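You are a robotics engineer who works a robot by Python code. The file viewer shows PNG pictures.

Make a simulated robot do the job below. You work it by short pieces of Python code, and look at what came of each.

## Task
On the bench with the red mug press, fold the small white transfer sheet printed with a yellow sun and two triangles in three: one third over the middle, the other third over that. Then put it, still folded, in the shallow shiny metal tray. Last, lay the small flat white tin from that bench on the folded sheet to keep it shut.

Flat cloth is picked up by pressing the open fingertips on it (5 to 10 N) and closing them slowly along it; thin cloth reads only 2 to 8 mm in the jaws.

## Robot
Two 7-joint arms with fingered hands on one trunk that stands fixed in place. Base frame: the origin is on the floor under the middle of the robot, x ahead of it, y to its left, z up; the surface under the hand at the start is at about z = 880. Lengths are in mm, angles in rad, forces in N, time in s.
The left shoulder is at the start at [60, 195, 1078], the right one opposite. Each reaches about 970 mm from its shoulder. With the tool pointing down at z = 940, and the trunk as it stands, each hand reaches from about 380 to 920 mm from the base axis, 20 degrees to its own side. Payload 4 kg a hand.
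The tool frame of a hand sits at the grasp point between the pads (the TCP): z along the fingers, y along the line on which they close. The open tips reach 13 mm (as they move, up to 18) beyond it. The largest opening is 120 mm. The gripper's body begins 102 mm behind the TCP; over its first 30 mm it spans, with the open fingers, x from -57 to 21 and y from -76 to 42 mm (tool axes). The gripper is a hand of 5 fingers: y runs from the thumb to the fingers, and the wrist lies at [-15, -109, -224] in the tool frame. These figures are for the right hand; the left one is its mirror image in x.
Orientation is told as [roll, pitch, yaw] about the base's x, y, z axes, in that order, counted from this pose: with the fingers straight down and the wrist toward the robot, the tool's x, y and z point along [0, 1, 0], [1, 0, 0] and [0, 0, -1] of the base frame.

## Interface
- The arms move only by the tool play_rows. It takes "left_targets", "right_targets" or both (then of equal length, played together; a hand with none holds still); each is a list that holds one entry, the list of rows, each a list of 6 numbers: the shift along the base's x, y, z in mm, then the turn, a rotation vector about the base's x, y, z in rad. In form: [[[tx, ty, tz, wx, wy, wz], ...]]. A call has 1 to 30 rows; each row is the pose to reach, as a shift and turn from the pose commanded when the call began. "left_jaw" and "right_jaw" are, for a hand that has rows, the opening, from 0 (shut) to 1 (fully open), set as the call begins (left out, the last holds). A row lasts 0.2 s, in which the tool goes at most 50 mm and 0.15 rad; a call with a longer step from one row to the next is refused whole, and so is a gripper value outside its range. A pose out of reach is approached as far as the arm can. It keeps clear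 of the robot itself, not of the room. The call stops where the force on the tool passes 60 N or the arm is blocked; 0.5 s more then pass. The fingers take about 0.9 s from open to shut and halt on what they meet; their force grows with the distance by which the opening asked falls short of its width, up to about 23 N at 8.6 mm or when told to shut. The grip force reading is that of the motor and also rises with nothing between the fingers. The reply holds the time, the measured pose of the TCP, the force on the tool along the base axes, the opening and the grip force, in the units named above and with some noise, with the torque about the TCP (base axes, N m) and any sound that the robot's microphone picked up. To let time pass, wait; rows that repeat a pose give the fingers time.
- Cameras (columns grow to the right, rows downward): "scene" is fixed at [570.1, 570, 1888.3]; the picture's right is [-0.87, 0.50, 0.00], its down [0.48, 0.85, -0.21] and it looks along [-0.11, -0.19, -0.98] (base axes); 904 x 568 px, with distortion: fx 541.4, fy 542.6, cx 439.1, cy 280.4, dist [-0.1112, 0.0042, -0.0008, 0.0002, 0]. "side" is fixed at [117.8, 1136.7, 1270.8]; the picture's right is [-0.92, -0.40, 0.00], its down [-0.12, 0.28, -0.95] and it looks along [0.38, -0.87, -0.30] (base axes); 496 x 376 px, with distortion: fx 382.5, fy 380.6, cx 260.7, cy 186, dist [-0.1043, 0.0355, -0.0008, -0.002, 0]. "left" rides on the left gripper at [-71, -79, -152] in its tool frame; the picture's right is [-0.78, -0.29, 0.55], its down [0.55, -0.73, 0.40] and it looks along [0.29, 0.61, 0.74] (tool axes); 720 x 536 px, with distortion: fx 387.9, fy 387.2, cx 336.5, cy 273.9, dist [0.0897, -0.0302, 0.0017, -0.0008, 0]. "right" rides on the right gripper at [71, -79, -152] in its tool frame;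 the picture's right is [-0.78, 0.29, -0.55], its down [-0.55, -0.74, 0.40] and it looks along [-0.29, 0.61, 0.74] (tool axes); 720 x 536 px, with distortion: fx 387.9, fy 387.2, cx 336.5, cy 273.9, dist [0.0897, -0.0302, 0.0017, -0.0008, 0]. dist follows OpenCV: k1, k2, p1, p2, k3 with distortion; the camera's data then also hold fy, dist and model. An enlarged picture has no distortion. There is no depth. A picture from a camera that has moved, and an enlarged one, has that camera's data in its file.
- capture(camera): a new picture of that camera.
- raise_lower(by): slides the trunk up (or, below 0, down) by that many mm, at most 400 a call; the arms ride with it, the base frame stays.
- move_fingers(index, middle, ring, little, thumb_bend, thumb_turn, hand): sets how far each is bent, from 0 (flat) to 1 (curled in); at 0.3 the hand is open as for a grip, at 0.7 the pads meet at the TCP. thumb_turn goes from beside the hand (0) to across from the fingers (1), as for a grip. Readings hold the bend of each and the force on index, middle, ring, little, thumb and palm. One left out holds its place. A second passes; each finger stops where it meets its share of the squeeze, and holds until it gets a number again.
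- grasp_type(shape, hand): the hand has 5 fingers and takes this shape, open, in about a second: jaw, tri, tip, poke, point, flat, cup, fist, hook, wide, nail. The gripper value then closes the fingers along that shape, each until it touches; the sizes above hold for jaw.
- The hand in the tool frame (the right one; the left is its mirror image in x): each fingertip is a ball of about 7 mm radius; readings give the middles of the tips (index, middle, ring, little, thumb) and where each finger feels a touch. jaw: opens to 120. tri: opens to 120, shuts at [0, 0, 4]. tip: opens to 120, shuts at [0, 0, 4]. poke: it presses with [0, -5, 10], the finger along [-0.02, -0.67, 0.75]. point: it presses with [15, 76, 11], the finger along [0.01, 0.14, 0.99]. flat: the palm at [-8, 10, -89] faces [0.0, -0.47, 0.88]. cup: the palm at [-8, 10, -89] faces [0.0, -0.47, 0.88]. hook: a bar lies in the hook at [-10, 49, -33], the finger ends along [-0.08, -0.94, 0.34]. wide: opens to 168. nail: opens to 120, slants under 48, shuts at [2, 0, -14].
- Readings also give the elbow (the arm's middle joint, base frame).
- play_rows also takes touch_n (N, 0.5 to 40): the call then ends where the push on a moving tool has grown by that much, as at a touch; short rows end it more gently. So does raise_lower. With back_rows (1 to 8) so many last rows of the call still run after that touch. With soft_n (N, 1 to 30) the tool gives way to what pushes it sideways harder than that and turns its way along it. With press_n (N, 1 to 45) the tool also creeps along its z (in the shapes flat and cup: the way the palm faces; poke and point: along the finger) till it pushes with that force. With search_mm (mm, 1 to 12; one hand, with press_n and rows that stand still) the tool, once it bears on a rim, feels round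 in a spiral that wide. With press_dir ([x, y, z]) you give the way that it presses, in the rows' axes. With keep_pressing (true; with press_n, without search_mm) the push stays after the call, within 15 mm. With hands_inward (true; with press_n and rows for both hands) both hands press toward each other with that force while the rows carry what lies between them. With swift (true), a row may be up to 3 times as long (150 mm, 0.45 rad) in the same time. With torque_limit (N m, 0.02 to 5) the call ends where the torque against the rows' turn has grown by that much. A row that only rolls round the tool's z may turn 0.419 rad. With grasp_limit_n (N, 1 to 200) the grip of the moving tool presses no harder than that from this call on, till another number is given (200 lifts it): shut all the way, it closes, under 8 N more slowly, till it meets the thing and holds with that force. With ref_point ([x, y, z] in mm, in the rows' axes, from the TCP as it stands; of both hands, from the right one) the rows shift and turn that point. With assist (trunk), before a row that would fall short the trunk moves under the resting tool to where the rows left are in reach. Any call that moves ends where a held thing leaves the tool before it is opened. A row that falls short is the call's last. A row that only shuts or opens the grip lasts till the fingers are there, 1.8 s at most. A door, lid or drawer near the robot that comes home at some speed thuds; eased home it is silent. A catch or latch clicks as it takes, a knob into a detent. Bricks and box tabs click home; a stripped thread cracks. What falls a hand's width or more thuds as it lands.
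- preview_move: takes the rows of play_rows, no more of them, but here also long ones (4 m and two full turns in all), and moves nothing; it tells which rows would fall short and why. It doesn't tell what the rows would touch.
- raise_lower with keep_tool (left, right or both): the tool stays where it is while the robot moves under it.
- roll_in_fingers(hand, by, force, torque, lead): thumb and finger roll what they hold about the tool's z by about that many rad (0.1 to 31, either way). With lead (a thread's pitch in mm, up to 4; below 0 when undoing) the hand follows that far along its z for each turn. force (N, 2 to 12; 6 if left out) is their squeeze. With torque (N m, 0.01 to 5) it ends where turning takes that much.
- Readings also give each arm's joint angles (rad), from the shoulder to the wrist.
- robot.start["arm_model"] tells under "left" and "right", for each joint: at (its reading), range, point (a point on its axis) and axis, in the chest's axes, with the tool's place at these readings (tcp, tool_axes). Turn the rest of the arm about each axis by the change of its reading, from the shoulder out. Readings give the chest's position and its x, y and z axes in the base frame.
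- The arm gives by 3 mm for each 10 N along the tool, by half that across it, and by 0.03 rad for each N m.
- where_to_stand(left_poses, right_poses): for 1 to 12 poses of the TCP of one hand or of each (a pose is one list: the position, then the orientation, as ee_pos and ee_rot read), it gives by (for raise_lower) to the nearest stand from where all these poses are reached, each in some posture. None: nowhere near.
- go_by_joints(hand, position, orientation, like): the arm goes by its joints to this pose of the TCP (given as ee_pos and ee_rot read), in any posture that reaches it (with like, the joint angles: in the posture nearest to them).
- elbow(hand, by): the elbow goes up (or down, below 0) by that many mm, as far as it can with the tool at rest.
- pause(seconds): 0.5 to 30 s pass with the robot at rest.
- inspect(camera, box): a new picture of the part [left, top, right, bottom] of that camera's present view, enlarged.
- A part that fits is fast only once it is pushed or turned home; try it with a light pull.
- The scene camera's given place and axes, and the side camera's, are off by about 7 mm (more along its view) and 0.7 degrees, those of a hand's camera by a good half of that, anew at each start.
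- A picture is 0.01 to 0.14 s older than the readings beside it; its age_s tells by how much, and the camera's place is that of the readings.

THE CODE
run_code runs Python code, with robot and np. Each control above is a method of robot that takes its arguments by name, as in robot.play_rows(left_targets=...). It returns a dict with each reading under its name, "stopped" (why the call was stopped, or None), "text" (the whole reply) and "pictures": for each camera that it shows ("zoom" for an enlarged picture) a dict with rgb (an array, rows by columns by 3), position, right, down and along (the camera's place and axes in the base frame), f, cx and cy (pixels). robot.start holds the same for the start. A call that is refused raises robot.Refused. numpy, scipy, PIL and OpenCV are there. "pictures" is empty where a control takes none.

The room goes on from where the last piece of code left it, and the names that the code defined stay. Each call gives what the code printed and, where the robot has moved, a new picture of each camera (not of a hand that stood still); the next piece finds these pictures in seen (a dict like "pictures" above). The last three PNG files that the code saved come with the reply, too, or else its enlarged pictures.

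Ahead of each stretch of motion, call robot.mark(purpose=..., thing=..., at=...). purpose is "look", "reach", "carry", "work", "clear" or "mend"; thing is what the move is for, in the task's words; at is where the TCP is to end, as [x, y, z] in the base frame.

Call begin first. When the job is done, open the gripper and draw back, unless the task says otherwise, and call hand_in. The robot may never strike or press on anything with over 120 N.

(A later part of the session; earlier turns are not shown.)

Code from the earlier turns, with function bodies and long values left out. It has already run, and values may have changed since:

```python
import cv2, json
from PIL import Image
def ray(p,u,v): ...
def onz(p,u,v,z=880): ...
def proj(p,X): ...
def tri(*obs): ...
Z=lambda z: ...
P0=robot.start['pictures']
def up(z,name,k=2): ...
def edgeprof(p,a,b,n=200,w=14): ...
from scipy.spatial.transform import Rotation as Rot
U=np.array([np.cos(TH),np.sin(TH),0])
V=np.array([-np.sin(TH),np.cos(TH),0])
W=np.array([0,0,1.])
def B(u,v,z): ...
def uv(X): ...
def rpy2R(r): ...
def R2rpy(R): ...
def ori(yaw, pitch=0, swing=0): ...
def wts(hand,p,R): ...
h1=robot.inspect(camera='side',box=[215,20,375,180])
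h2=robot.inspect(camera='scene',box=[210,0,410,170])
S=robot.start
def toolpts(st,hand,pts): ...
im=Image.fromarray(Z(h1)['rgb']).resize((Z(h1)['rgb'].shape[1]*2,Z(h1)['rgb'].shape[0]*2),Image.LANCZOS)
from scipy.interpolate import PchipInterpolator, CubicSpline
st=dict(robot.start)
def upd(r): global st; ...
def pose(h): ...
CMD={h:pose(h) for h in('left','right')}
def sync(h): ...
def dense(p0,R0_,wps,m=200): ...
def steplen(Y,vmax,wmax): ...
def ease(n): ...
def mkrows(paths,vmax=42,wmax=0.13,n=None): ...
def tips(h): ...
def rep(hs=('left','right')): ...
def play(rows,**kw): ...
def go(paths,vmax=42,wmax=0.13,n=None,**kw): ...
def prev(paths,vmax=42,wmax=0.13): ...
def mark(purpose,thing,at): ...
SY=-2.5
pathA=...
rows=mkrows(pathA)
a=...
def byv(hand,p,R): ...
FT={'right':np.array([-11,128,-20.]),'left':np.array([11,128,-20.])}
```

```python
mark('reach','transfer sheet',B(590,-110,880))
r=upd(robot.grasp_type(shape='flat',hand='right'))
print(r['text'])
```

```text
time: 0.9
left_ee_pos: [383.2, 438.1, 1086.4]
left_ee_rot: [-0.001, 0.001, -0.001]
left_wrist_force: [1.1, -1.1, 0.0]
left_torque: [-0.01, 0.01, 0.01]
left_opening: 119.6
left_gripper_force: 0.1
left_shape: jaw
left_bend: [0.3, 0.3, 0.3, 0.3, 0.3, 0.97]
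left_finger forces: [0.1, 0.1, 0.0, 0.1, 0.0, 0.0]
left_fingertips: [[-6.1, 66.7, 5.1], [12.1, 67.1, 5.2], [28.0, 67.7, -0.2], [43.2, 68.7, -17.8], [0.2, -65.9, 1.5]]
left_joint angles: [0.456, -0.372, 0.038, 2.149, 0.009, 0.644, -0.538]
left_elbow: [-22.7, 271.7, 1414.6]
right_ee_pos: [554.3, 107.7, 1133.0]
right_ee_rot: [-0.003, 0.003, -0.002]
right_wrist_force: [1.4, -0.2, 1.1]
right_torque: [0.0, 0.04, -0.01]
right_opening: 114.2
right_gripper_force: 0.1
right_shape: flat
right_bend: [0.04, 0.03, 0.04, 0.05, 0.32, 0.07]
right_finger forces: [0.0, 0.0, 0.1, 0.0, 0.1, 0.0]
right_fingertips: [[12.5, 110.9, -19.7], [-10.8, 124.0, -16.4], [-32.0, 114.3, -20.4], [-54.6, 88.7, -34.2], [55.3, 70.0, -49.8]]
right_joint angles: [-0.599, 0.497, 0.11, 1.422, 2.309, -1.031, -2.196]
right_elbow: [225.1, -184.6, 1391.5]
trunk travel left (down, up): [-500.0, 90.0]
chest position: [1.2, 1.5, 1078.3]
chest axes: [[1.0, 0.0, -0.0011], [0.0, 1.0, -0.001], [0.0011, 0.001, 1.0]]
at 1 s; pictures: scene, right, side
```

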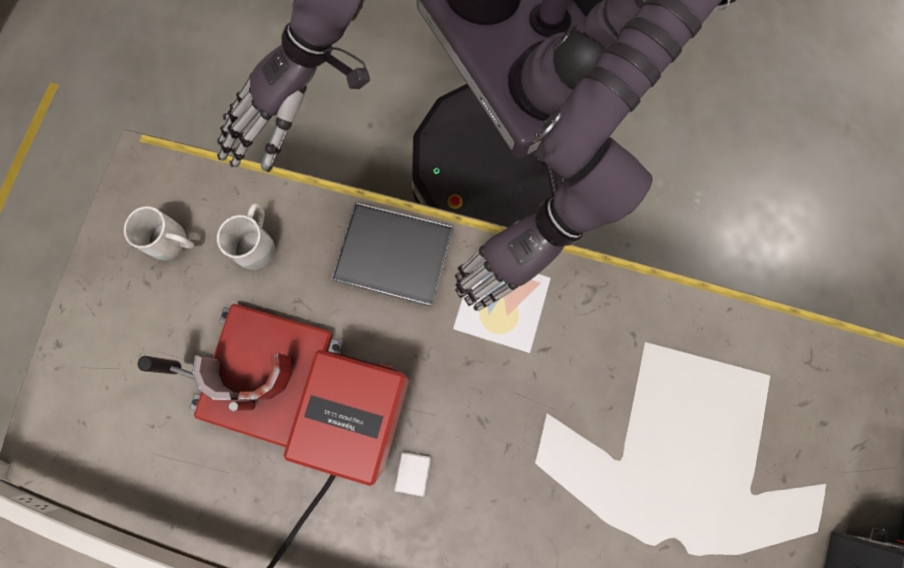

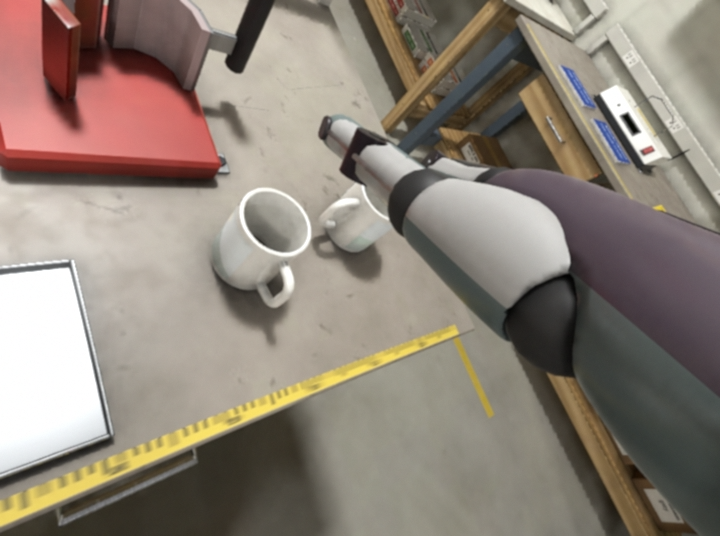

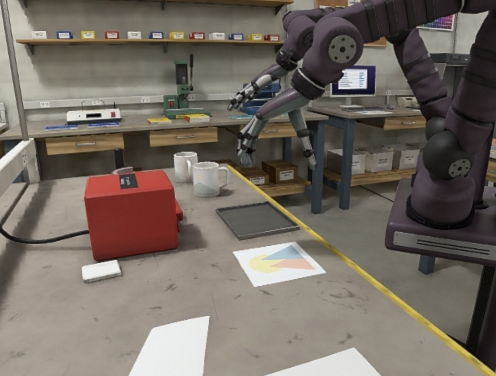

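```python
mark('reach','transfer sheet',B(350,280,885))
r=upd(robot.grasp_type(shape='flat',hand='left'))
print(st['left_fingertips'],st['right_fingertips'],st['left_bend'],st['right_bend'])
def level(h,yaw):
    T=np.array(st[h+'_fingertips'][:3],float)
    n=np.cross(T[0]-T[1],T[2]-T[1]);n/=np.linalg.norm(n)
    if n[2]<0:n=-n
    return n
for h in('left','right'):
    n=level(h,0);print(h,np.round(n,3).tolist(),np.degrees(np.arctan2(-n[1],n[2])),np.degrees(np.arcsin(n[0])))
def orif(h,yaw,pitch=17.5,roll=0):
    # roll about the horizontal pointing direction; >0 lifts the little-finger side
    s=1 if h=='right' else -1
    d=np.cos(np.radians(yaw))*U+np.sin(np.radians(yaw))*V
    return Rot.from_rotvec(-s*np.radians(roll)*d).as_matrix()@ori(yaw,pitch)
FT={h:np.array(st[h+'_fingertips'][1],float) for h in('left','right')}
def tp(h,u,v,z,R): return (B(u,v,z)-R@FT[h],R)
for h,y in(('right',72),('left',-65)):
    for ro in(0,-2):
        p,R=tp(h,600,0,884,orif(h,y,17.5,ro)); print(h,ro,np.round([uv(p+R@np.array(t)) for t in st[h+'_fingertips']],1).tolist())
RR=orif('right',72,17.5,-2); RL=orif('left',-65,17.5,0)
pathA={'right':[(B(520,-210,1020),orif('right',25,10)),tp('right',612,30,905,RR)],
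       'left':[(B(450,215,1010),orif('left',-55,9)),tp('left',395,175,935,RL)]}
prev(pathA)
rows=mkrows(pathA)
for a,b in zip(rows['left'],rows['right']):
    print(*[uv(CMD[h][0]+x[:3]+Rot.from_rotvec(x[3:]).as_matrix()@CMD[h][1]@FT[h]) for h,x in(('left',a),('right',b))])
```

```text
[[-11.0, 110.3, -19.5], [11.0, 123.8, -15.6], [32.2, 113.9, -20.4], [55.4, 89.1, -33.8], [-55.0, 69.7, -50.9]] [[12.2, 117.3, -26.1], [-11.1, 128.5, -20.3], [-33.3, 119.4, -25.4], [-55.3, 91.0, -36.1], [47.9, 75.5, -53.7]] [0.04, 0.03, 0.04, 0.05, 0.32, 0.09] [0.0, 0.0, 0.0, 0.02, 0.34, 0.0]
left [0.049, -0.35, 0.936] 20.484251657642535 2.786872818359467
right [-0.008, -0.473, 0.881] 28.256087588112333 -0.47545531792985457
right 0 [[574.0, -4.6, 886.2], [600.0, 0.0, 884.0], [618.0, -16.6, 886.1], [629.5, -52.2, 887.8], [525.2, -39.4, 899.9]]
right -2 [[574.1, -4.6, 887.0], [600.0, -0.0, 884.0], [618.0, -16.6, 885.4], [629.6, -52.2, 886.2], [525.7, -39.6, 902.0]]
left 0 [[574.1, 3.4, 883.7], [600.0, 0.0, 884.0], [614.6, 18.8, 885.6], [623.9, 53.7, 890.9], [513.9, 28.5, 901.4]]
left -2 [[574.1, 3.4, 884.4], [600.0, 0.0, 884.0], [614.7, 18.8, 884.9], [624.1, 53.8, 889.4], [514.5, 28.8, 903.7]]
18 right hand would fall short: row 11, 12, 13, 14, 15, 16, 17, 18 (row 11: joint 7 at its end (1 is at the shoulder); short by 21.0 mm and 0.122 rad; another posture of the arm reaches the last pose; with assist the robot looks for a place from which the rows are in reach)
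left fingertips at the last pose, as now bent (base frame): [[134.0, 384.0, 937.0], [154.0, 401.0, 936.0], [151.0, 425.0, 937.0], [133.0, 456.0, 943.0], [74.0, 360.0, 953.0]]
right fingertips at the last pose, as now bent (base frame): [[395.0, 432.0, 909.0], [410.0, 454.0, 906.0], [434.0, 455.0, 907.0], [469.0, 439.0, 908.0], [386.0, 375.0, 923.0]]
[ 671.4  -33.8 1101.8] [ 556.5 -409.1 1152.9]
[ 662.3  -19.5 1100.5] [ 567.1 -397.1 1152.1]
[ 648.2    1.5 1097.6] [ 581.7 -376.7 1148.7]
[ 633.4   21.9 1093.5] [ 594.7 -353.8 1143. ]
[ 618.1   41.6 1088.1] [ 606.  -328.8 1135.2]
[ 602.    60.3 1081.7] [ 615.6 -302.  1125.5]
[ 585.1   78.  1074.1] [ 623.3 -273.9 1114. ]
[ 567.3   94.5 1065.4] [ 629.2 -244.8 1101.1]
[ 548.6  109.5 1055.8] [ 633.3 -215.1 1086.8]
[ 528.7  122.6 1045.3] [ 635.6 -185.2 1071.5]
[ 508.4  134.  1033.3] [ 636.3 -155.3 1055.1]
[ 488.8  144.1 1019.4] [ 635.3 -124.5 1035.6]
[ 469.7  152.9 1004.1] [ 632.8  -93.1 1013.3]
[450.8 160.5 987.8] [629.1 -61.5 988.6]
[432.1 166.7 970.8] [624.2 -30.2 962. ]
[413.6 171.6 953.1] [618.5   0.4 934. ]
[401.2 174.  941.1] [614.2  20.2 914.8]
[395. 175. 935.] [612.  30. 905.]
at 2 s; pictures: scene, left, side
```

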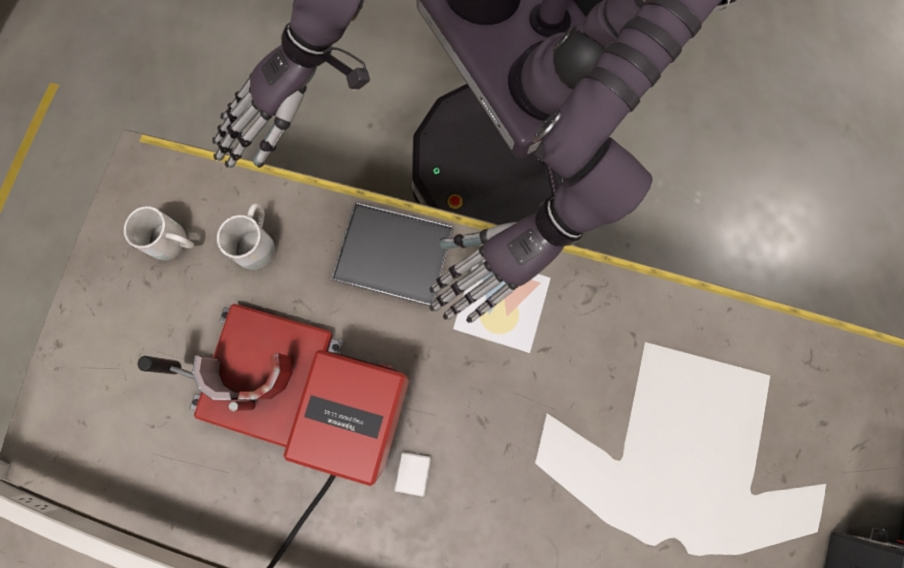

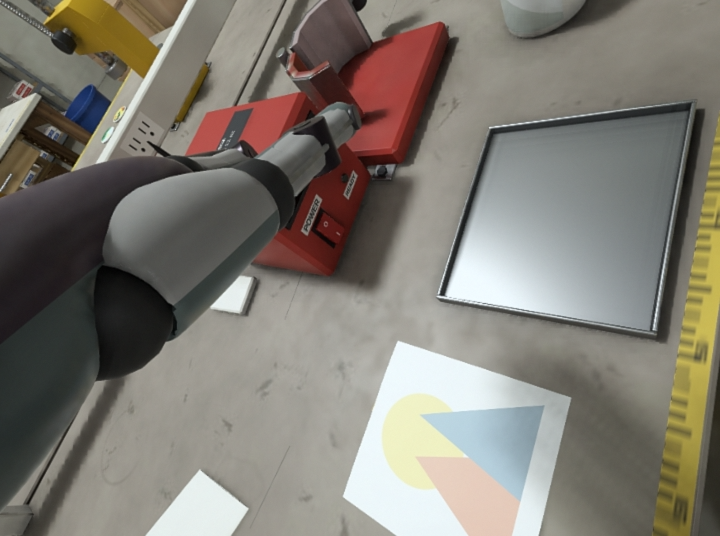

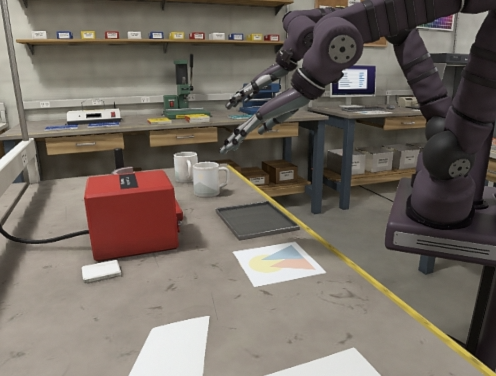

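```python
from scipy.optimize import least_squares
AM=robot.start['arm_model']
def fk(h,q,full=False):
    m=AM[h];R=np.eye(3);t=np.zeros(3);pts=[]
    for i in range(7):
        a=np.array(m['axis'][i]);a=a/np.linalg.norm(a);p=np.array(m['point'][i])
        pts.append(R@p+t)
        Ri=Rot.from_rotvec(a*(q[i]-m['at'][i])).as_matrix()
        t=R@(p-Ri@p)+t;R=R@Ri
    C=np.array(st['chest axes']).T;c=np.array(st['chest position'])
    P=C@(R@np.array(m['tcp'])+t)+c;RR_=C@R@np.array(m['tool_axes']).T
    return (P,RR_,[C@p+c for p in pts]) if full else (P,RR_)
def ik(h,p,R,q0,w=0.5):
    lo,hi=np.array(AM[h]['range']).T
    def f(q):
        P,Q=fk(h,q);return np.r_[(P-p),200*Rot.from_matrix(Q@R.T).as_rotvec(),w*(q-q0)]
    s=least_squares(f,np.clip(q0,lo+.01,hi-.01),bounds=(lo,hi));return s.x,np.linalg.norm(s.fun[:6])
print(fk('right',st['right_joint angles'])[0],st['right_ee_pos'])
np.set_printoptions(precision=2,suppress=True)
q0=np.array(st['right_joint angles'])
RR=orif('right',72,17.5,0)
for q00 in [q0,q0+np.array([0,0,0,0,-np.pi,2*1.03,np.pi])]:
    for (u,v,z,y) in [(612,30,930,72),(508,45,884,72),(400,0,870,65),(510,70,884,88)]:
        q,e=ik('right',*tp('right',u,v,z,orif('right',y,17.5)),q00);print(q,round(e,1),uv(fk('right',q,True)[2][3]))
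for y in (30,45,55):
    q,e=ik('right',*tp('right',612,30,900,orif('right',y,17.5)),q0);print(y,q,round(e,1))
qt,e=ik('right',*tp('right',612,20,950,RR),q0+np.array([0,0,0,0,-np.pi,2*1.03,np.pi]))
for s in np.linspace(0,1,11):
    P,Q=fk('right',q0+(qt-q0)*s);print(uv(P),uv(P+Q@FT['right']),uv(P+Q@np.array([71,-79,-152])))
```

```text
[ 552.7  109.  1135.5] [554.4, 107.6, 1132.8]
[-0.79  1.25 -0.16  1.04  0.97  1.05 -1.82] 0.0 [ 222.02 -212.78 1233.55]
[-0.69  1.08 -0.    1.53  1.01  0.8  -2.11] 0.0 [ 190.86 -251.58 1275.39]
[-0.41  0.88  0.14  2.01  1.16  0.58 -2.45] 0.0 [ 128.93 -335.89 1304.59]
[-0.79  1.26 -0.09  1.18  0.89  1.13 -2.03] 0.0 [ 224.88 -210.27 1228.09]
[-0.09  1.5   1.14  1.37 -0.74  0.8  -0.94] 0.0 [ 193.28 -383.36 1111.04]
[ 0.12  1.43  1.06  1.87 -0.96  0.54 -0.71] 0.0 [ 140.88 -442.98 1104.62]
[ 0.29  1.11  0.82  2.37 -1.35  0.12 -0.27] 0.0 [  55.99 -483.86 1180.16]
[-0.05  1.57  1.14  1.48 -0.72  0.91 -1.13] 0.0 [ 190.13 -390.24 1081.44]
30 [-0.81  1.   -0.04  1.78  2.24  0.34 -2.75] 0.0
45 [-0.7   1.05  0.08  1.57  1.32  0.38 -2.07] 0.0
55 [-0.76  1.11 -0.04  1.42  1.15  0.62 -1.94] 0.0
[ 467.85 -313.77 1135.51] [ 550.84 -412.5  1155.83] [ 461.96 -207.87 1287.63]
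[ 531.1  -323.63 1113.34] [ 620.68 -405.7  1161.15] [ 488.17 -198.86 1243.64]
[ 590.19 -306.97 1096.31] [ 684.72 -365.75 1164.55] [ 505.45 -183.14 1205.26]
[ 636.74 -266.77 1079.43] [ 732.89 -299.73 1161.38] [ 512.65 -163.54 1170.71]
[ 663.99 -211.58 1060.26] [ 758.11 -218.92 1150.46] [ 510.13 -144.61 1139.17]
[ 669.58 -152.85 1038.15] [ 758.41 -136.05 1132.36] [ 500.27 -130.78 1110.49]
[ 656.39 -101.8  1013.17] [ 737.34  -62.7  1107.85] [ 486.9  -125.05 1084.72]
[631.43 -66.93 985.4 ] [ 702.7    -7.33 1077.13] [ 474.09 -128.36 1061.93]
[603.4  -52.73 955.12] [ 664.38   25.44 1040.08] [ 464.88 -139.9  1042.29]
[579.98 -60.05 923.32] [631.88  34.32 997.13] [ 460.55 -157.91 1026.02]
[565.46 -87.32 892.  ] [612.  20. 950.] [ 460.52 -180.5  1013.21]
at 2 s; pictures: none, as the robot has not moved
```

```python
RR=orif('right',72,19,0)
pR=tp('right',612,28,925,RR)
for g in ([-0.79,1.25,-0.16,1.04,0.97,1.05,-1.82],[-0.5,1.3,0.45,1.25,0.2,0.85,-1.4]):
    qt,e=ik('right',*pR,np.array(g));print(qt,e)
    for s in np.linspace(0,1,11):
        P,Q=fk('right',q0+(qt-q0)*s);print(uv(P),uv(P+Q@FT['right']),uv(P+Q@np.array([71,-79,-152])))
RL=orif('left',-65,17.5,0)
FT['left']=FT['right']*[-1,1,1]
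prev({'left':[(B(460,215,1010),orif('left',-55,9)),tp('left',395,175,935,RL)]})
ql=np.array(st['left_joint angles'])
for a in [(395,175,935,-65),(430,140,860,-65),(500,145,885,-88),(500,100,885,-90)]:
    q,e=ik('left',*tp('left',*a[:3],orif('left',a[3])),ql);print(q,e,uv(fk('left',q,True)[2][3]))
```

```text
[-0.77  1.26 -0.14  1.04  0.99  1.05 -1.85] 8.83765295327505e-05
[ 467.85 -313.77 1135.51] [ 550.84 -412.5  1155.83] [ 461.96 -207.87 1287.63]
[ 529.41 -325.87 1127.18] [ 617.6  -412.22 1169.77] [ 489.97 -207.52 1264.39]
[ 585.04 -324.38 1120.61] [ 677.14 -393.45 1182.2 ] [ 511.99 -202.15 1239.39]
[ 632.37 -308.69 1112.08] [ 726.76 -356.59 1188.51] [ 527.31 -192.82 1211.68]
[ 668.75 -280.02 1098.11] [ 763.46 -304.09 1184.7 ] [ 535.36 -181.22 1180.78]
[ 691.55 -241.42 1076.12] [ 784.3  -240.36 1168.01] [ 535.95 -169.51 1146.87]
[ 698.59 -197.5  1044.9 ] [ 786.9  -171.28 1137.44] [ 529.39 -159.97 1110.86]
[ 688.62 -153.79 1004.99] [ 769.9  -103.64 1094.01] [ 516.62 -154.64 1074.3 ]
[ 661.72 -116.09  958.75] [ 733.49  -44.2  1040.79] [ 499.26 -155.   1039.23]
[619.67 -89.54 910.09] [679.59   1.09 982.51] [ 479.52 -161.62 1007.8 ]
[565.94 -77.84 863.97] [612.  28. 925.] [ 460.04 -174.    981.97]
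[-0.41  1.27  0.54  1.17  0.23  0.8  -1.53] 0.0003452069868620831
[ 467.85 -313.77 1135.51] [ 550.84 -412.5  1155.83] [ 461.96 -207.87 1287.63]
[ 526.46 -326.01 1124.89] [ 615.37 -410.59 1169.51] [ 486.89 -204.08 1258.88]
[ 580.9  -321.14 1116.61] [ 674.27 -386.15 1180.67] [ 506.   -195.54 1230.62]
[ 627.25 -299.73 1106.32] [ 722.92 -341.81 1184.58] [ 518.37 -183.65 1201.49]
[ 661.68 -264.87 1090.67] [ 757.13 -282.48 1178.  ] [ 523.54 -170.57 1170.74]
[ 681.25 -221.56 1067.65] [ 773.89 -214.6  1159.4 ] [ 521.73 -158.8  1138.35]
[ 684.52 -175.87 1036.74] [ 771.88 -145.23 1128.81] [ 513.93 -150.62 1104.91]
[ 671.85 -133.99  998.75] [ 751.71  -81.21 1087.55] [ 501.8  -147.72 1071.39]
[ 645.39 -101.33  955.53] [ 715.72  -28.41 1037.89] [ 487.39 -150.91 1038.99]
[608.64 -81.9  909.64] [667.64   8.83 982.67] [ 472.85 -160.02 1008.85]
[565.94 -77.84 863.97] [612.  28. 925.] [ 460.04 -174.    981.97]
13 every row is in reach
left fingertips at the last pose, as now bent (base frame): [[131.0, 385.0, 931.0], [151.0, 402.0, 930.0], [148.0, 426.0, 931.0], [130.0, 457.0, 937.0], [71.0, 361.0, 947.0]]
[ 0.19 -1.27 -1.24  2.39 -0.34  1.12 -1.59] 0.0029720074286305833 [ -44.85  341.71 1197.89]
[ 1.72  0.36 -0.12  2.19  0.94  1.2  -2.99] 0.006881449144731537 [ 342.16  296.45 1321.39]
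[ 1.56  0.41  0.07  1.82  0.66  1.33 -2.66] 0.005032174276847278 [ 374.31  282.   1309.06]
[ 1.46  0.37  0.07  1.9   0.69  1.26 -2.65] 0.005159890651863276 [ 378.18  264.85 1318.81]
at 2 s; pictures: scene, side
```

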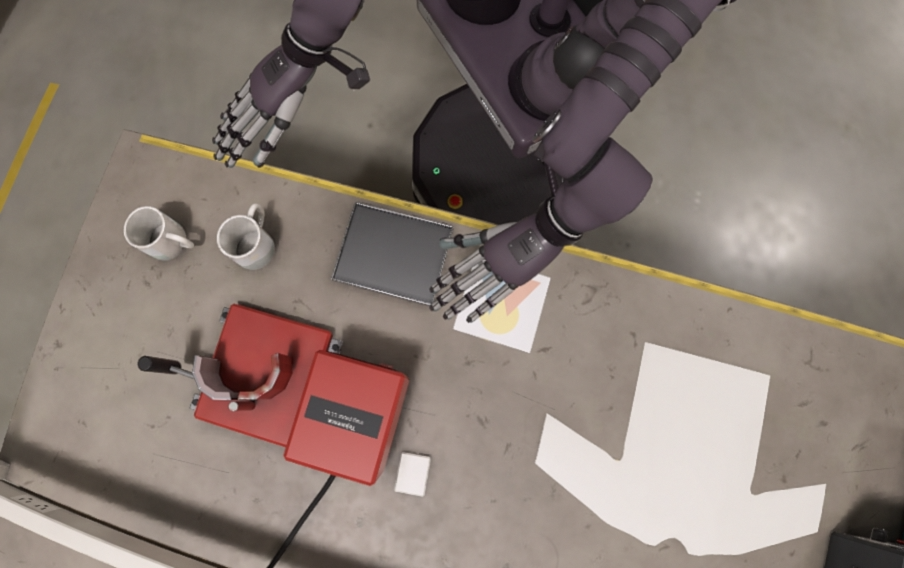

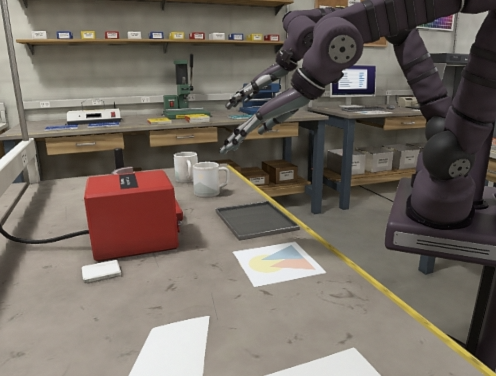

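```python
RL=orif('left',-62,17.5,0)
pl=[(B(460,235,1010),orif('left',-56,9)),tp('left',395,180,925,RL),tp('left',395,165,865,RL),tp('left',425,148,865,RL),tp('left',425,148,888,RL),tp('left',495,155,890,orif('left',-85)),tp('left',495,110,900,orif('left',-90))]
prev({'left':pl})
```

```text
20 every row is in reach
left fingertips at the last pose, as now bent (base frame): [[243.0, 421.0, 896.0], [269.0, 428.0, 895.0], [276.0, 451.0, 896.0], [272.0, 487.0, 902.0], [179.0, 425.0, 912.0]]
at 2 s; pictures: scene, side
```

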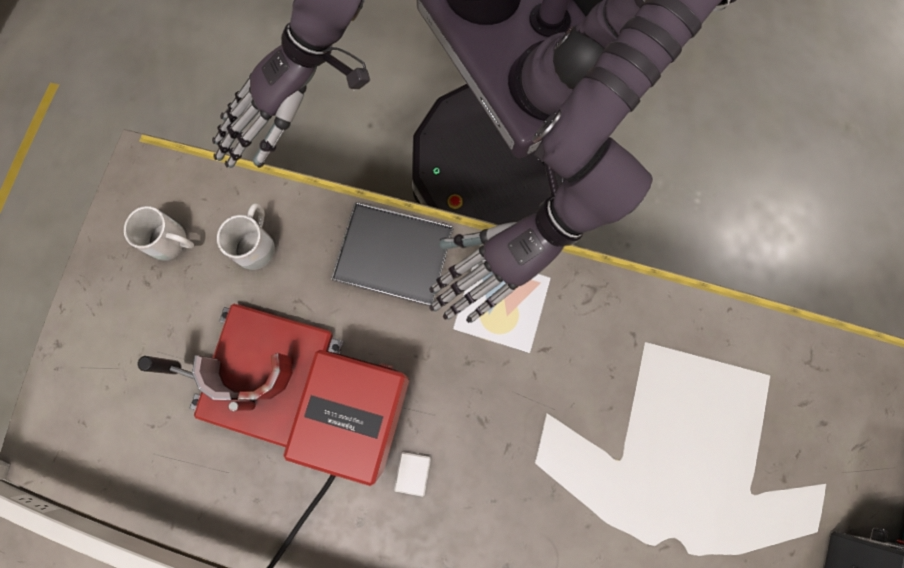

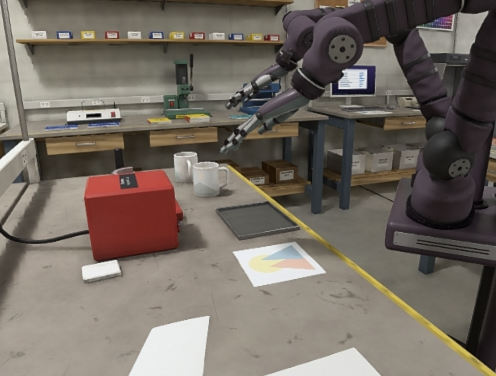

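```python
np.set_printoptions(precision=1,suppress=True)
pL=tp('left',395,195,925,RL)
mark('reach','transfer sheet',pL[0])
go({'left':[(B(460,240,1010),orif('left',-56,9)),pL]})
mark('reach','transfer sheet',pR[0])
r=upd(robot.go_by_joints(hand='right',position=pR[0].tolist(),orientation=R2rpy(pR[1]).tolist(),like=qt.tolist()))
CMD['right']=pR
rep();print(st['right_joint angles'],st['left_joint angles'],st['chest position'])
```

```text
t 11.1 stopped None
left uvz [329.8 292.  867.4] rot [-0.001, -0.304, -0.296] F [ 0.4  0.7 -0.7] open 114.0 ff [0.0, 0.0, 0.0, 0.0, 0.0, 0.0]
   tips [[368.4, 194.9, 927.2], [393.8, 194.3, 923.2], [408.6, 214.0, 927.0], [417.5, 249.4, 935.3], [314.9, 220.6, 940.9]]
right uvz [565.2 -77.3 863.6] rot [-0.003, -0.328, 2.042] F [ 0.7 -0.1 -0.4] open 114.2 ff [0.0, 0.1, 0.0, 0.1, 0.0, 0.1]
   tips [[585.2, 24.1, 926.1], [611.3, 28.8, 924.2], [629.2, 12.1, 926.2], [643.0, -22.2, 931.7], [538.5, -10.8, 937.6]]
[-0.41, 1.265, 0.541, 1.178, 0.227, 0.789, -1.532] [0.218, -1.108, -1.335, 2.332, -0.201, 1.063, -1.785] [0.1, 0.8, 1078.6]
at 11 s; pictures: scene, right, left, side
```

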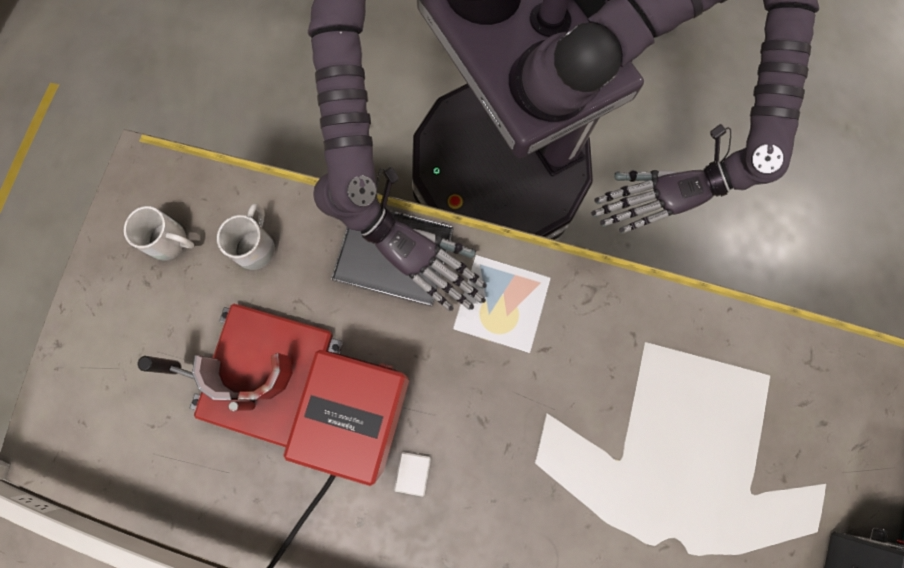

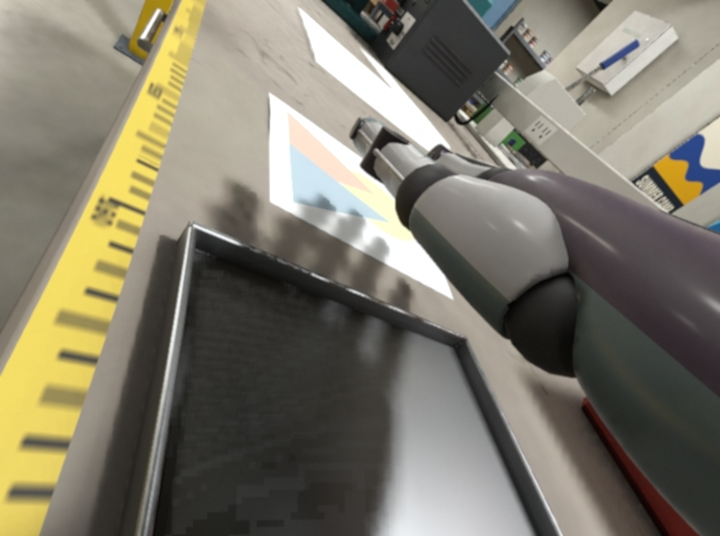

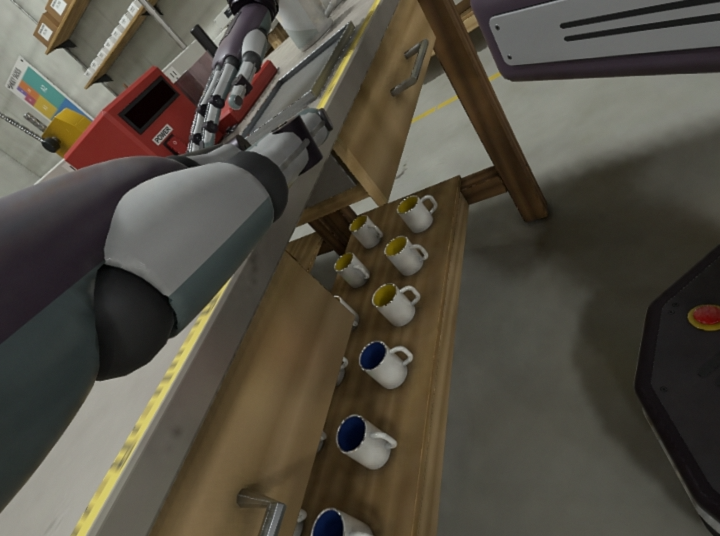

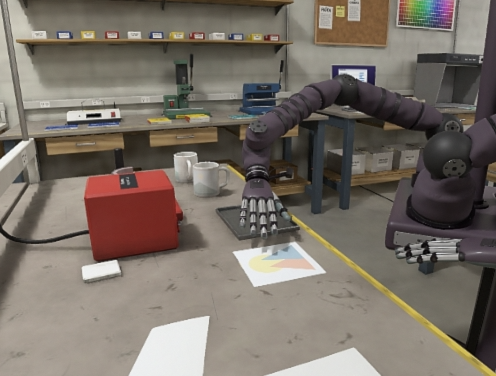

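```python
def overlay(z,name,pts=None,k=1,grid=None):
    p=Z(z) if 'pictures' in z else z
    a=cv2.resize(p['rgb'],None,fx=k,fy=k,interpolation=cv2.INTER_CUBIC).copy()
    if pts is None: pts=np.r_[toolpts(st,'left',st['left_fingertips']),toolpts(st,'right',st['right_fingertips'])]
    for X in pts:
        q=(proj(p,X)[0]+.5)*k-.5; d=(np.array(X)-p['position'])@p['along']
        if d>0 and abs(q).max()<5000: cv2.circle(a,(int(round(q[0])),int(round(q[1]))),int(round(7*p['f']*k/d)),(0,255,0),1)
    Image.fromarray(a).save(name)
c1=robot.inspect(camera='scene',box=[430,235,560,355]);overlay(c1,'a.png')
c2=robot.inspect(camera='scene',box=[570,160,690,270]);overlay(c2,'b.png')
c3=robot.inspect(camera='side',box=[225,200,335,290]);overlay(c3,'c.png',k=2)
```

```text
at 11 s; pictures: a.png, b.png, c.png
```

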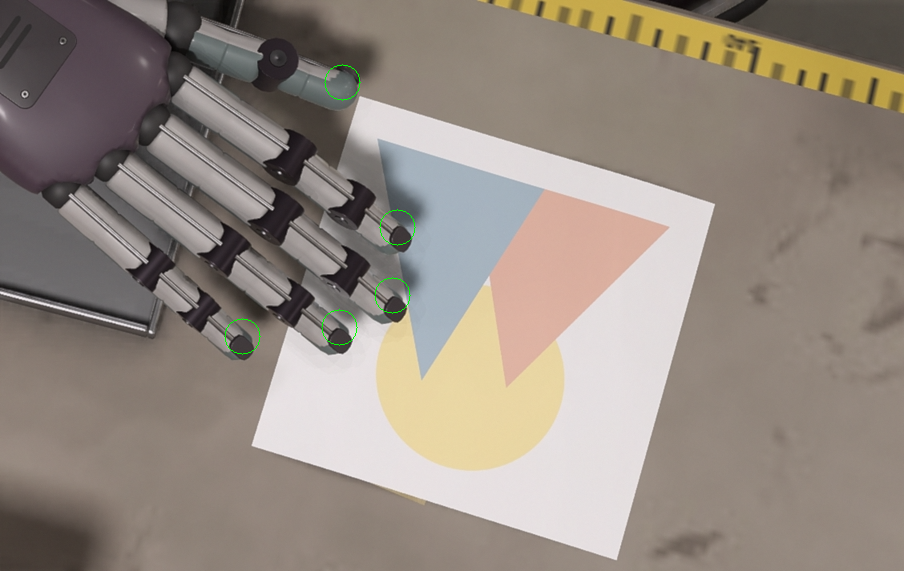

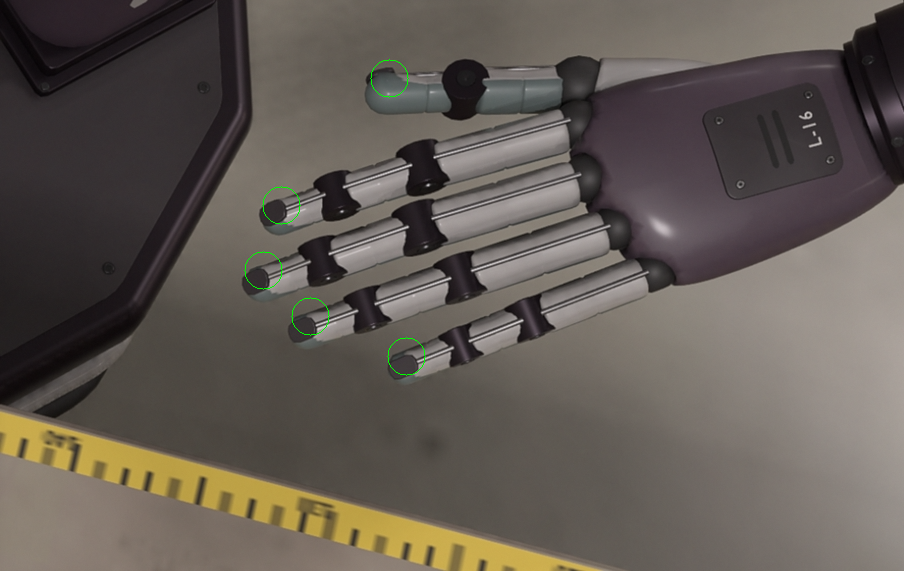

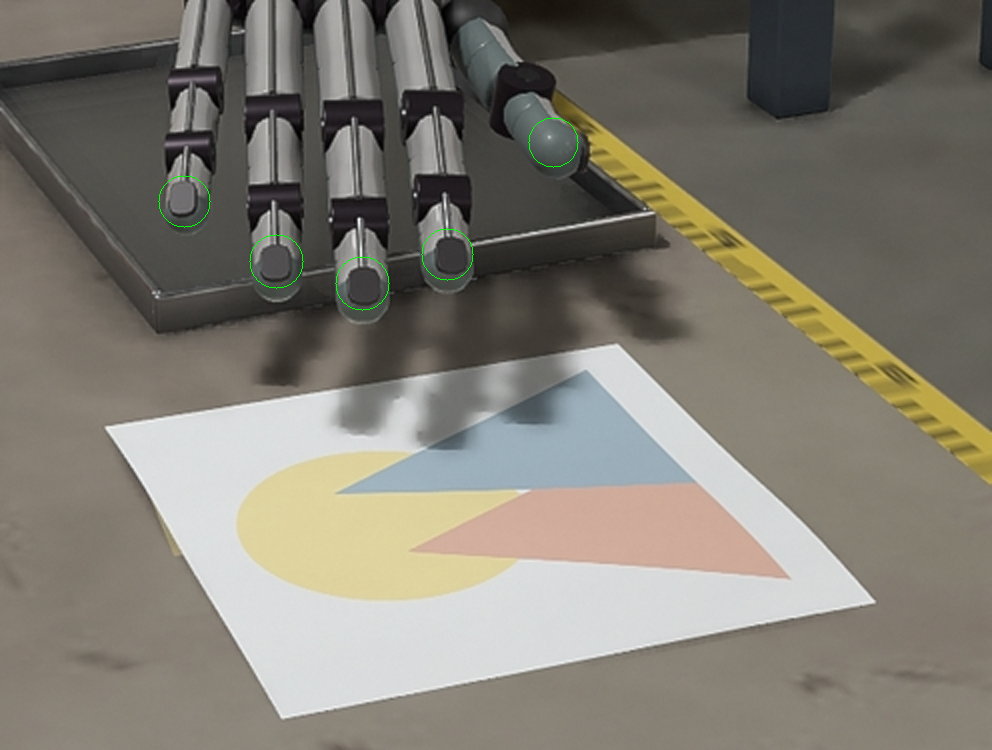

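```python
sc=P0['scene'];sd=P0['side']
OFF={'scene':1.0*sc['right']-4.0*sc['down'],'side':-3.0*sd['down']}
def fix(p,cam):
    p=dict(p);p['position']=np.array(p['position'])+OFF.get(cam,0);return p
def look(cam,box): return fix(Z(robot.inspect(camera=cam,box=[int(b) for b in box])),cam)
p=fix(Z(c1),'scene')
SH=[uv(onz(p,u,v,880)) for u,v in[(359,96),(715,204.5),(617,560),(252,446)]];print(SH)
print('edge',[uv(onz(p,u,v,880)) for u,v in[(680,12),(900,72)]],[uv(onz(fix(Z(c2),'scene'),u,v,880)) for u,v in[(2,403),(600,563)]])
ps=fix(Z(c3),'side')
print(tri((p,252,446),(ps,52.5,213.5)),tri((p,617,560),(ps,141,359.5)),tri((p,715,204.5),(ps,437.5,301)),'rim',uv(tri((p,152,334),(ps,78,146))[0]))
RR=orif('right',72,10,9)
p_,R_=tp('right',617,34,895,RR);print([uv(p_+R_@np.array(t)) for t in st['right_fingertips']])
mark('reach','transfer sheet',tp('right',617,34,887,RR)[0])
go({'right':[tp('right',617,34,897,RR)]},vmax=15,wmax=0.08)
go({'right':[tp('right',617,34,880,RR)]},n=8,touch_n=3)
rep(['right'])
```

```text
[array([521.6,  -3.3, 880. ]), array([527.7, 146.7, 880. ]), array([677.2, 141.2, 880. ]), array([671.6,  -8.4, 880. ])]
edge [array([452.3, 115. , 880. ]), array([453.6, 207.4, 880. ])] [array([450.4, 117.1, 880. ]), array([452.4, 351.1, 880. ])]
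(array([480.4, 468.6, 878.8]), [0.3, 0.3]) (array([378.1, 578.3, 879.3]), [0.9, 0.9]) (array([268.2, 476.4, 880.1]), [1.2, 1.2]) rim [640.3 -57.8 891.7]
[array([590.8,  29.8, 895.1]), array([617.,  34., 895.]), array([634.3,  18. , 901.9]), array([646.8, -14.6, 915.2]), array([542.5,  -2.1, 908.4])]
t 14.5 stopped stopped in row 8 (right hand): the force on the tool changed by as much as was asked; the commanded pose now lies on the row's line, as far along as the tool got
right uvz [574.3 -80.3 842.6] rot [-0.155, -0.19, 2.072] F [-0.6  0.2  1.7] open 0.0 ff [0.1, 0.1, 0.0, 0.0, 0.1, 0.0]
   tips [[590.7, 32.0, 888.4], [617.2, 34.8, 888.2], [633.4, 18.6, 894.8], [646.0, -14.2, 907.6], [541.6, -1.9, 900.9]]
at 14 s; pictures: scene, right, side
```

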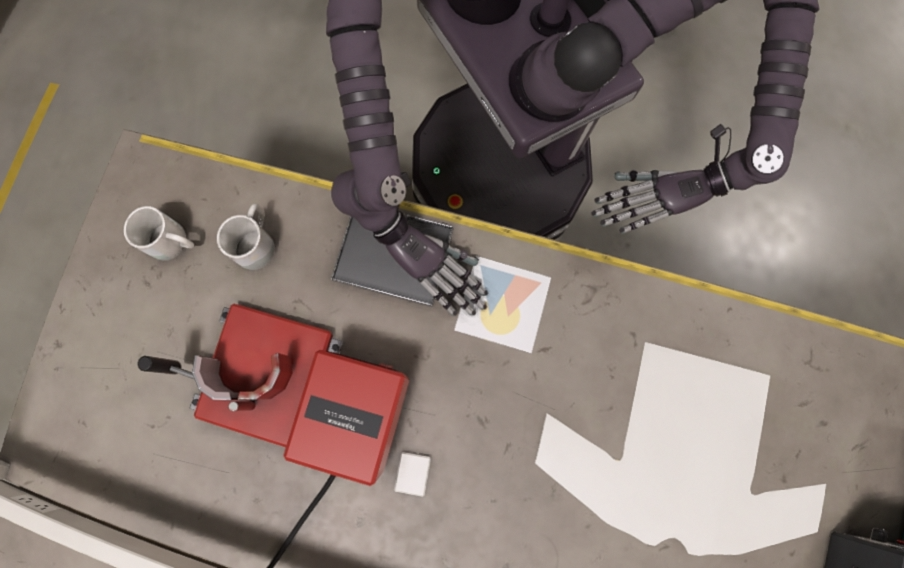

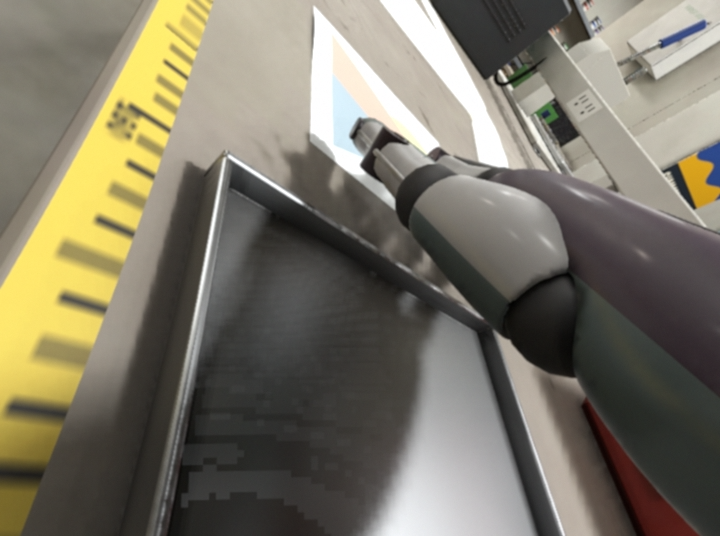

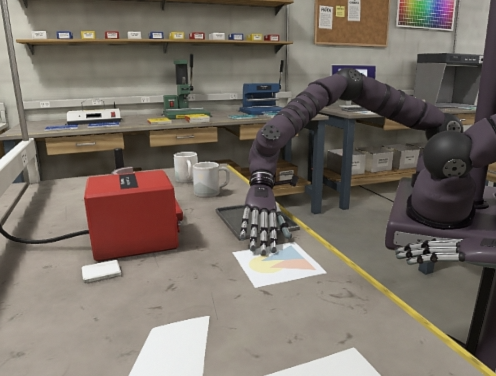

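```python
print(r['text'][:0],st['text'])
a=look('side',[225,215,335,295]);overlay(a,'a.png',k=2)
b=look('scene',[430,240,560,360]);overlay(b,'b.png')
c=look('right',[280,0,520,240]);overlay(c,'c.png')
```

```text
time: 14.5
left_ee_pos: [26.5, 439.7, 867.4]
left_ee_rot: [-0.001, -0.304, -0.296]
left_wrist_force: [-0.6, 0.0, 0.1]
left_torque: [-0.02, -0.01, 0.0]
left_opening: 114.0
left_gripper_force: 0.0
left_shape: flat
left_bend: [0.0, 0.01, 0.0, 0.0, 0.33, 0.0]
left_finger forces: [0.1, 0.0, 0.0, 0.0, 0.0, 0.0]
left_fingertips: [[-11.6, 117.0, -26.0], [10.5, 127.7, -18.4], [32.8, 118.9, -25.2], [56.5, 94.6, -39.5], [-46.8, 75.5, -53.3]]
left_joint angles: [0.218, -1.108, -1.335, 2.332, -0.201, 1.063, -1.785]
left_elbow: [-248.1, 223.6, 1244.7]
right_ee_pos: [462.9, 349.3, 842.6]
right_ee_rot: [-0.155, -0.19, 2.072]
right_wrist_force: [-0.6, -0.3, 1.7]
right_torque: [0.23, 0.13, 0.04]
right_opening: 0.0
right_gripper_force: 0.0
right_shape: flat
right_bend: [0.0, 0.0, 0.0, 0.0, 0.34, 0.0]
right_finger forces: [0.1, 0.1, 0.0, 0.0, 0.1, 0.0]
right_fingertips: [[11.9, 119.0, -25.9], [-12.1, 128.9, -20.0], [-33.3, 119.4, -25.4], [-57.1, 94.3, -39.7], [45.8, 75.9, -52.5]]
right_joint angles: [-0.492, 1.227, 0.461, 1.267, 0.157, 0.614, -1.546]
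right_elbow: [352.7, -58.2, 1221.2]
right joints allow a turn about the tool's z of: [1.396, -1.047]
trunk travel left (down, up): [-501.0, 89.0]
chest position: [-0.1, 0.8, 1078.6]
chest axes: [[1.0, 0.0, -0.0002], [0.0, 1.0, -0.0015], [0.0002, 0.0015, 1.0]]
stopped in row 8 (right hand): the force on the tool changed by as much as was asked; the commanded pose now lies on the row's line, as far along as the tool got
at 14 s; pictures: a.png, b.png, c.png
```

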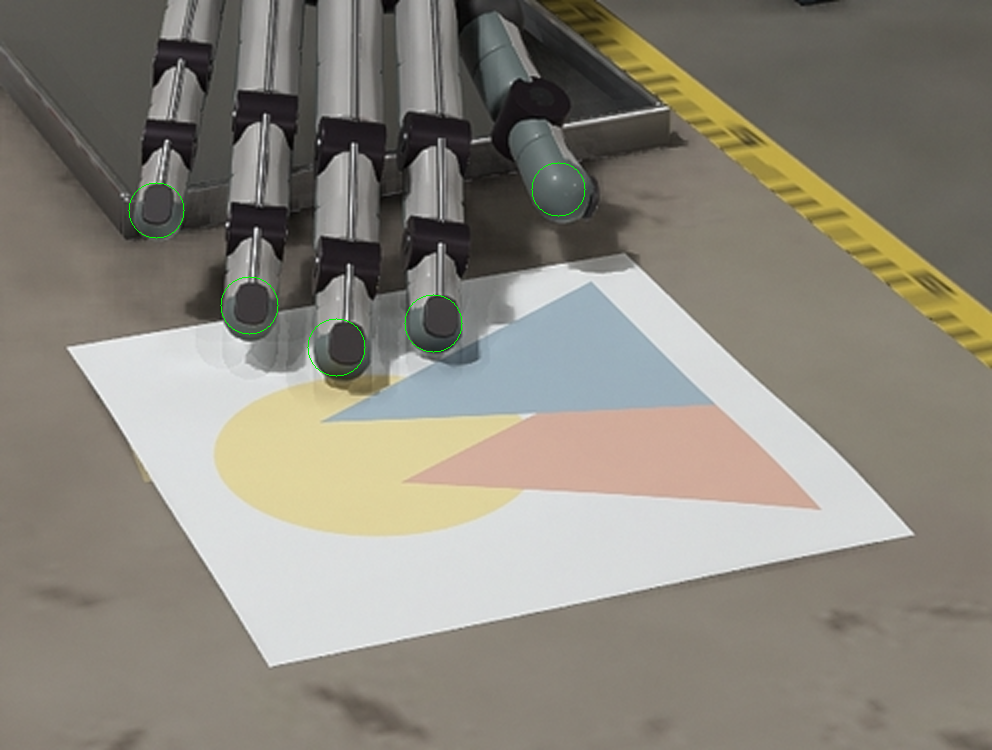

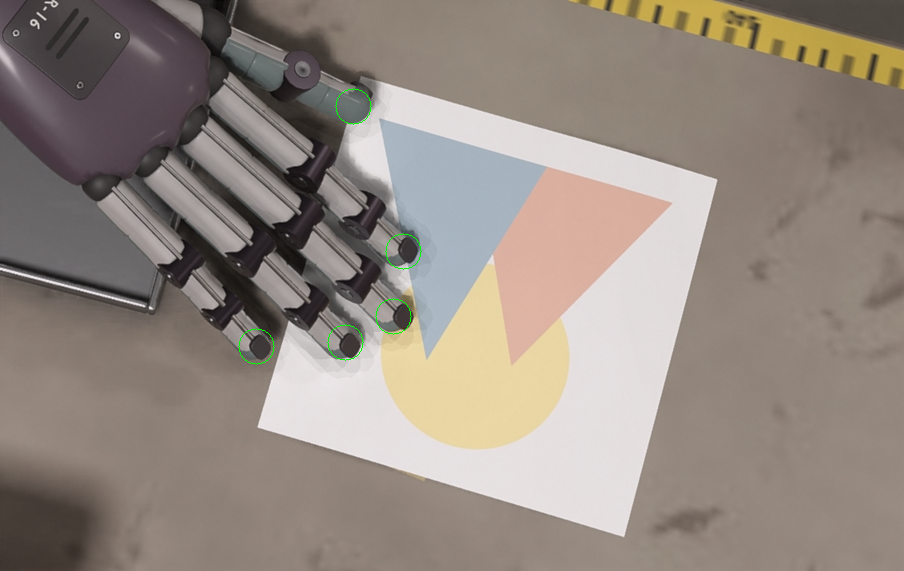

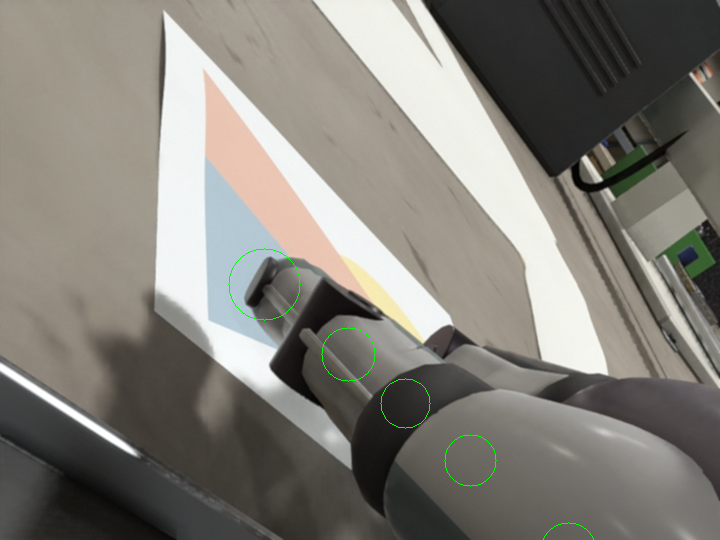

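```python
print([uv(onz(b,u,v,880)) for u,v in[(361,76),(717.5,179.5),(625,536),(257.5,427)]])
p0,R_=CMD['right']
c=p0+R_@FT['right']
dR=Rot.from_euler('z',np.radians(1.5)).as_matrix()
c1_=c+B(-104,28,0);Rn=dR@R_
tgt=(c1_-Rn@FT['right'],Rn)
rows=mkrows({'right':[tgt]},vmax=14)['right']
rows=np.r_[np.zeros((2,6)),rows]
mark('work','transfer sheet',tgt[0])
r=play({'right':rows},press_n=5,press_dir=[0,0,-1],keep_pressing=True)
rep(['right']);print(st['text'].split('chest axes')[1])
a=look('side',[260,225,400,330]);overlay(a,'a.png',k=2)
b=look('scene',[450,190,600,320]);overlay(b,'b.png')
```

```text
[array([523. ,  -2.1, 880. ]), array([526.9, 147.6, 880. ]), array([676.3, 144.2, 880. ]), array([672.9,  -5.8, 880. ])]
t 17.6 stopped None
right uvz [475.3 -55.  841.2] rot [-0.163, -0.191, 2.087] F [ 0.6 -1.1  5.4] open 114.2 ff [0.1, 0.0, 0.1, 0.0, 0.0, 0.1]
   tips [[489.0, 54.6, 886.5], [514.3, 61.7, 887.1], [532.7, 44.8, 893.8], [545.6, 12.1, 906.7], [441.1, 23.0, 899.2]]
: [[1.0, 0.0, 0.0], [0.0, 1.0, -0.0012], [0.0, 0.0012, 1.0]]
at 18 s; pictures: scene, right, side, a.png, b.png
```

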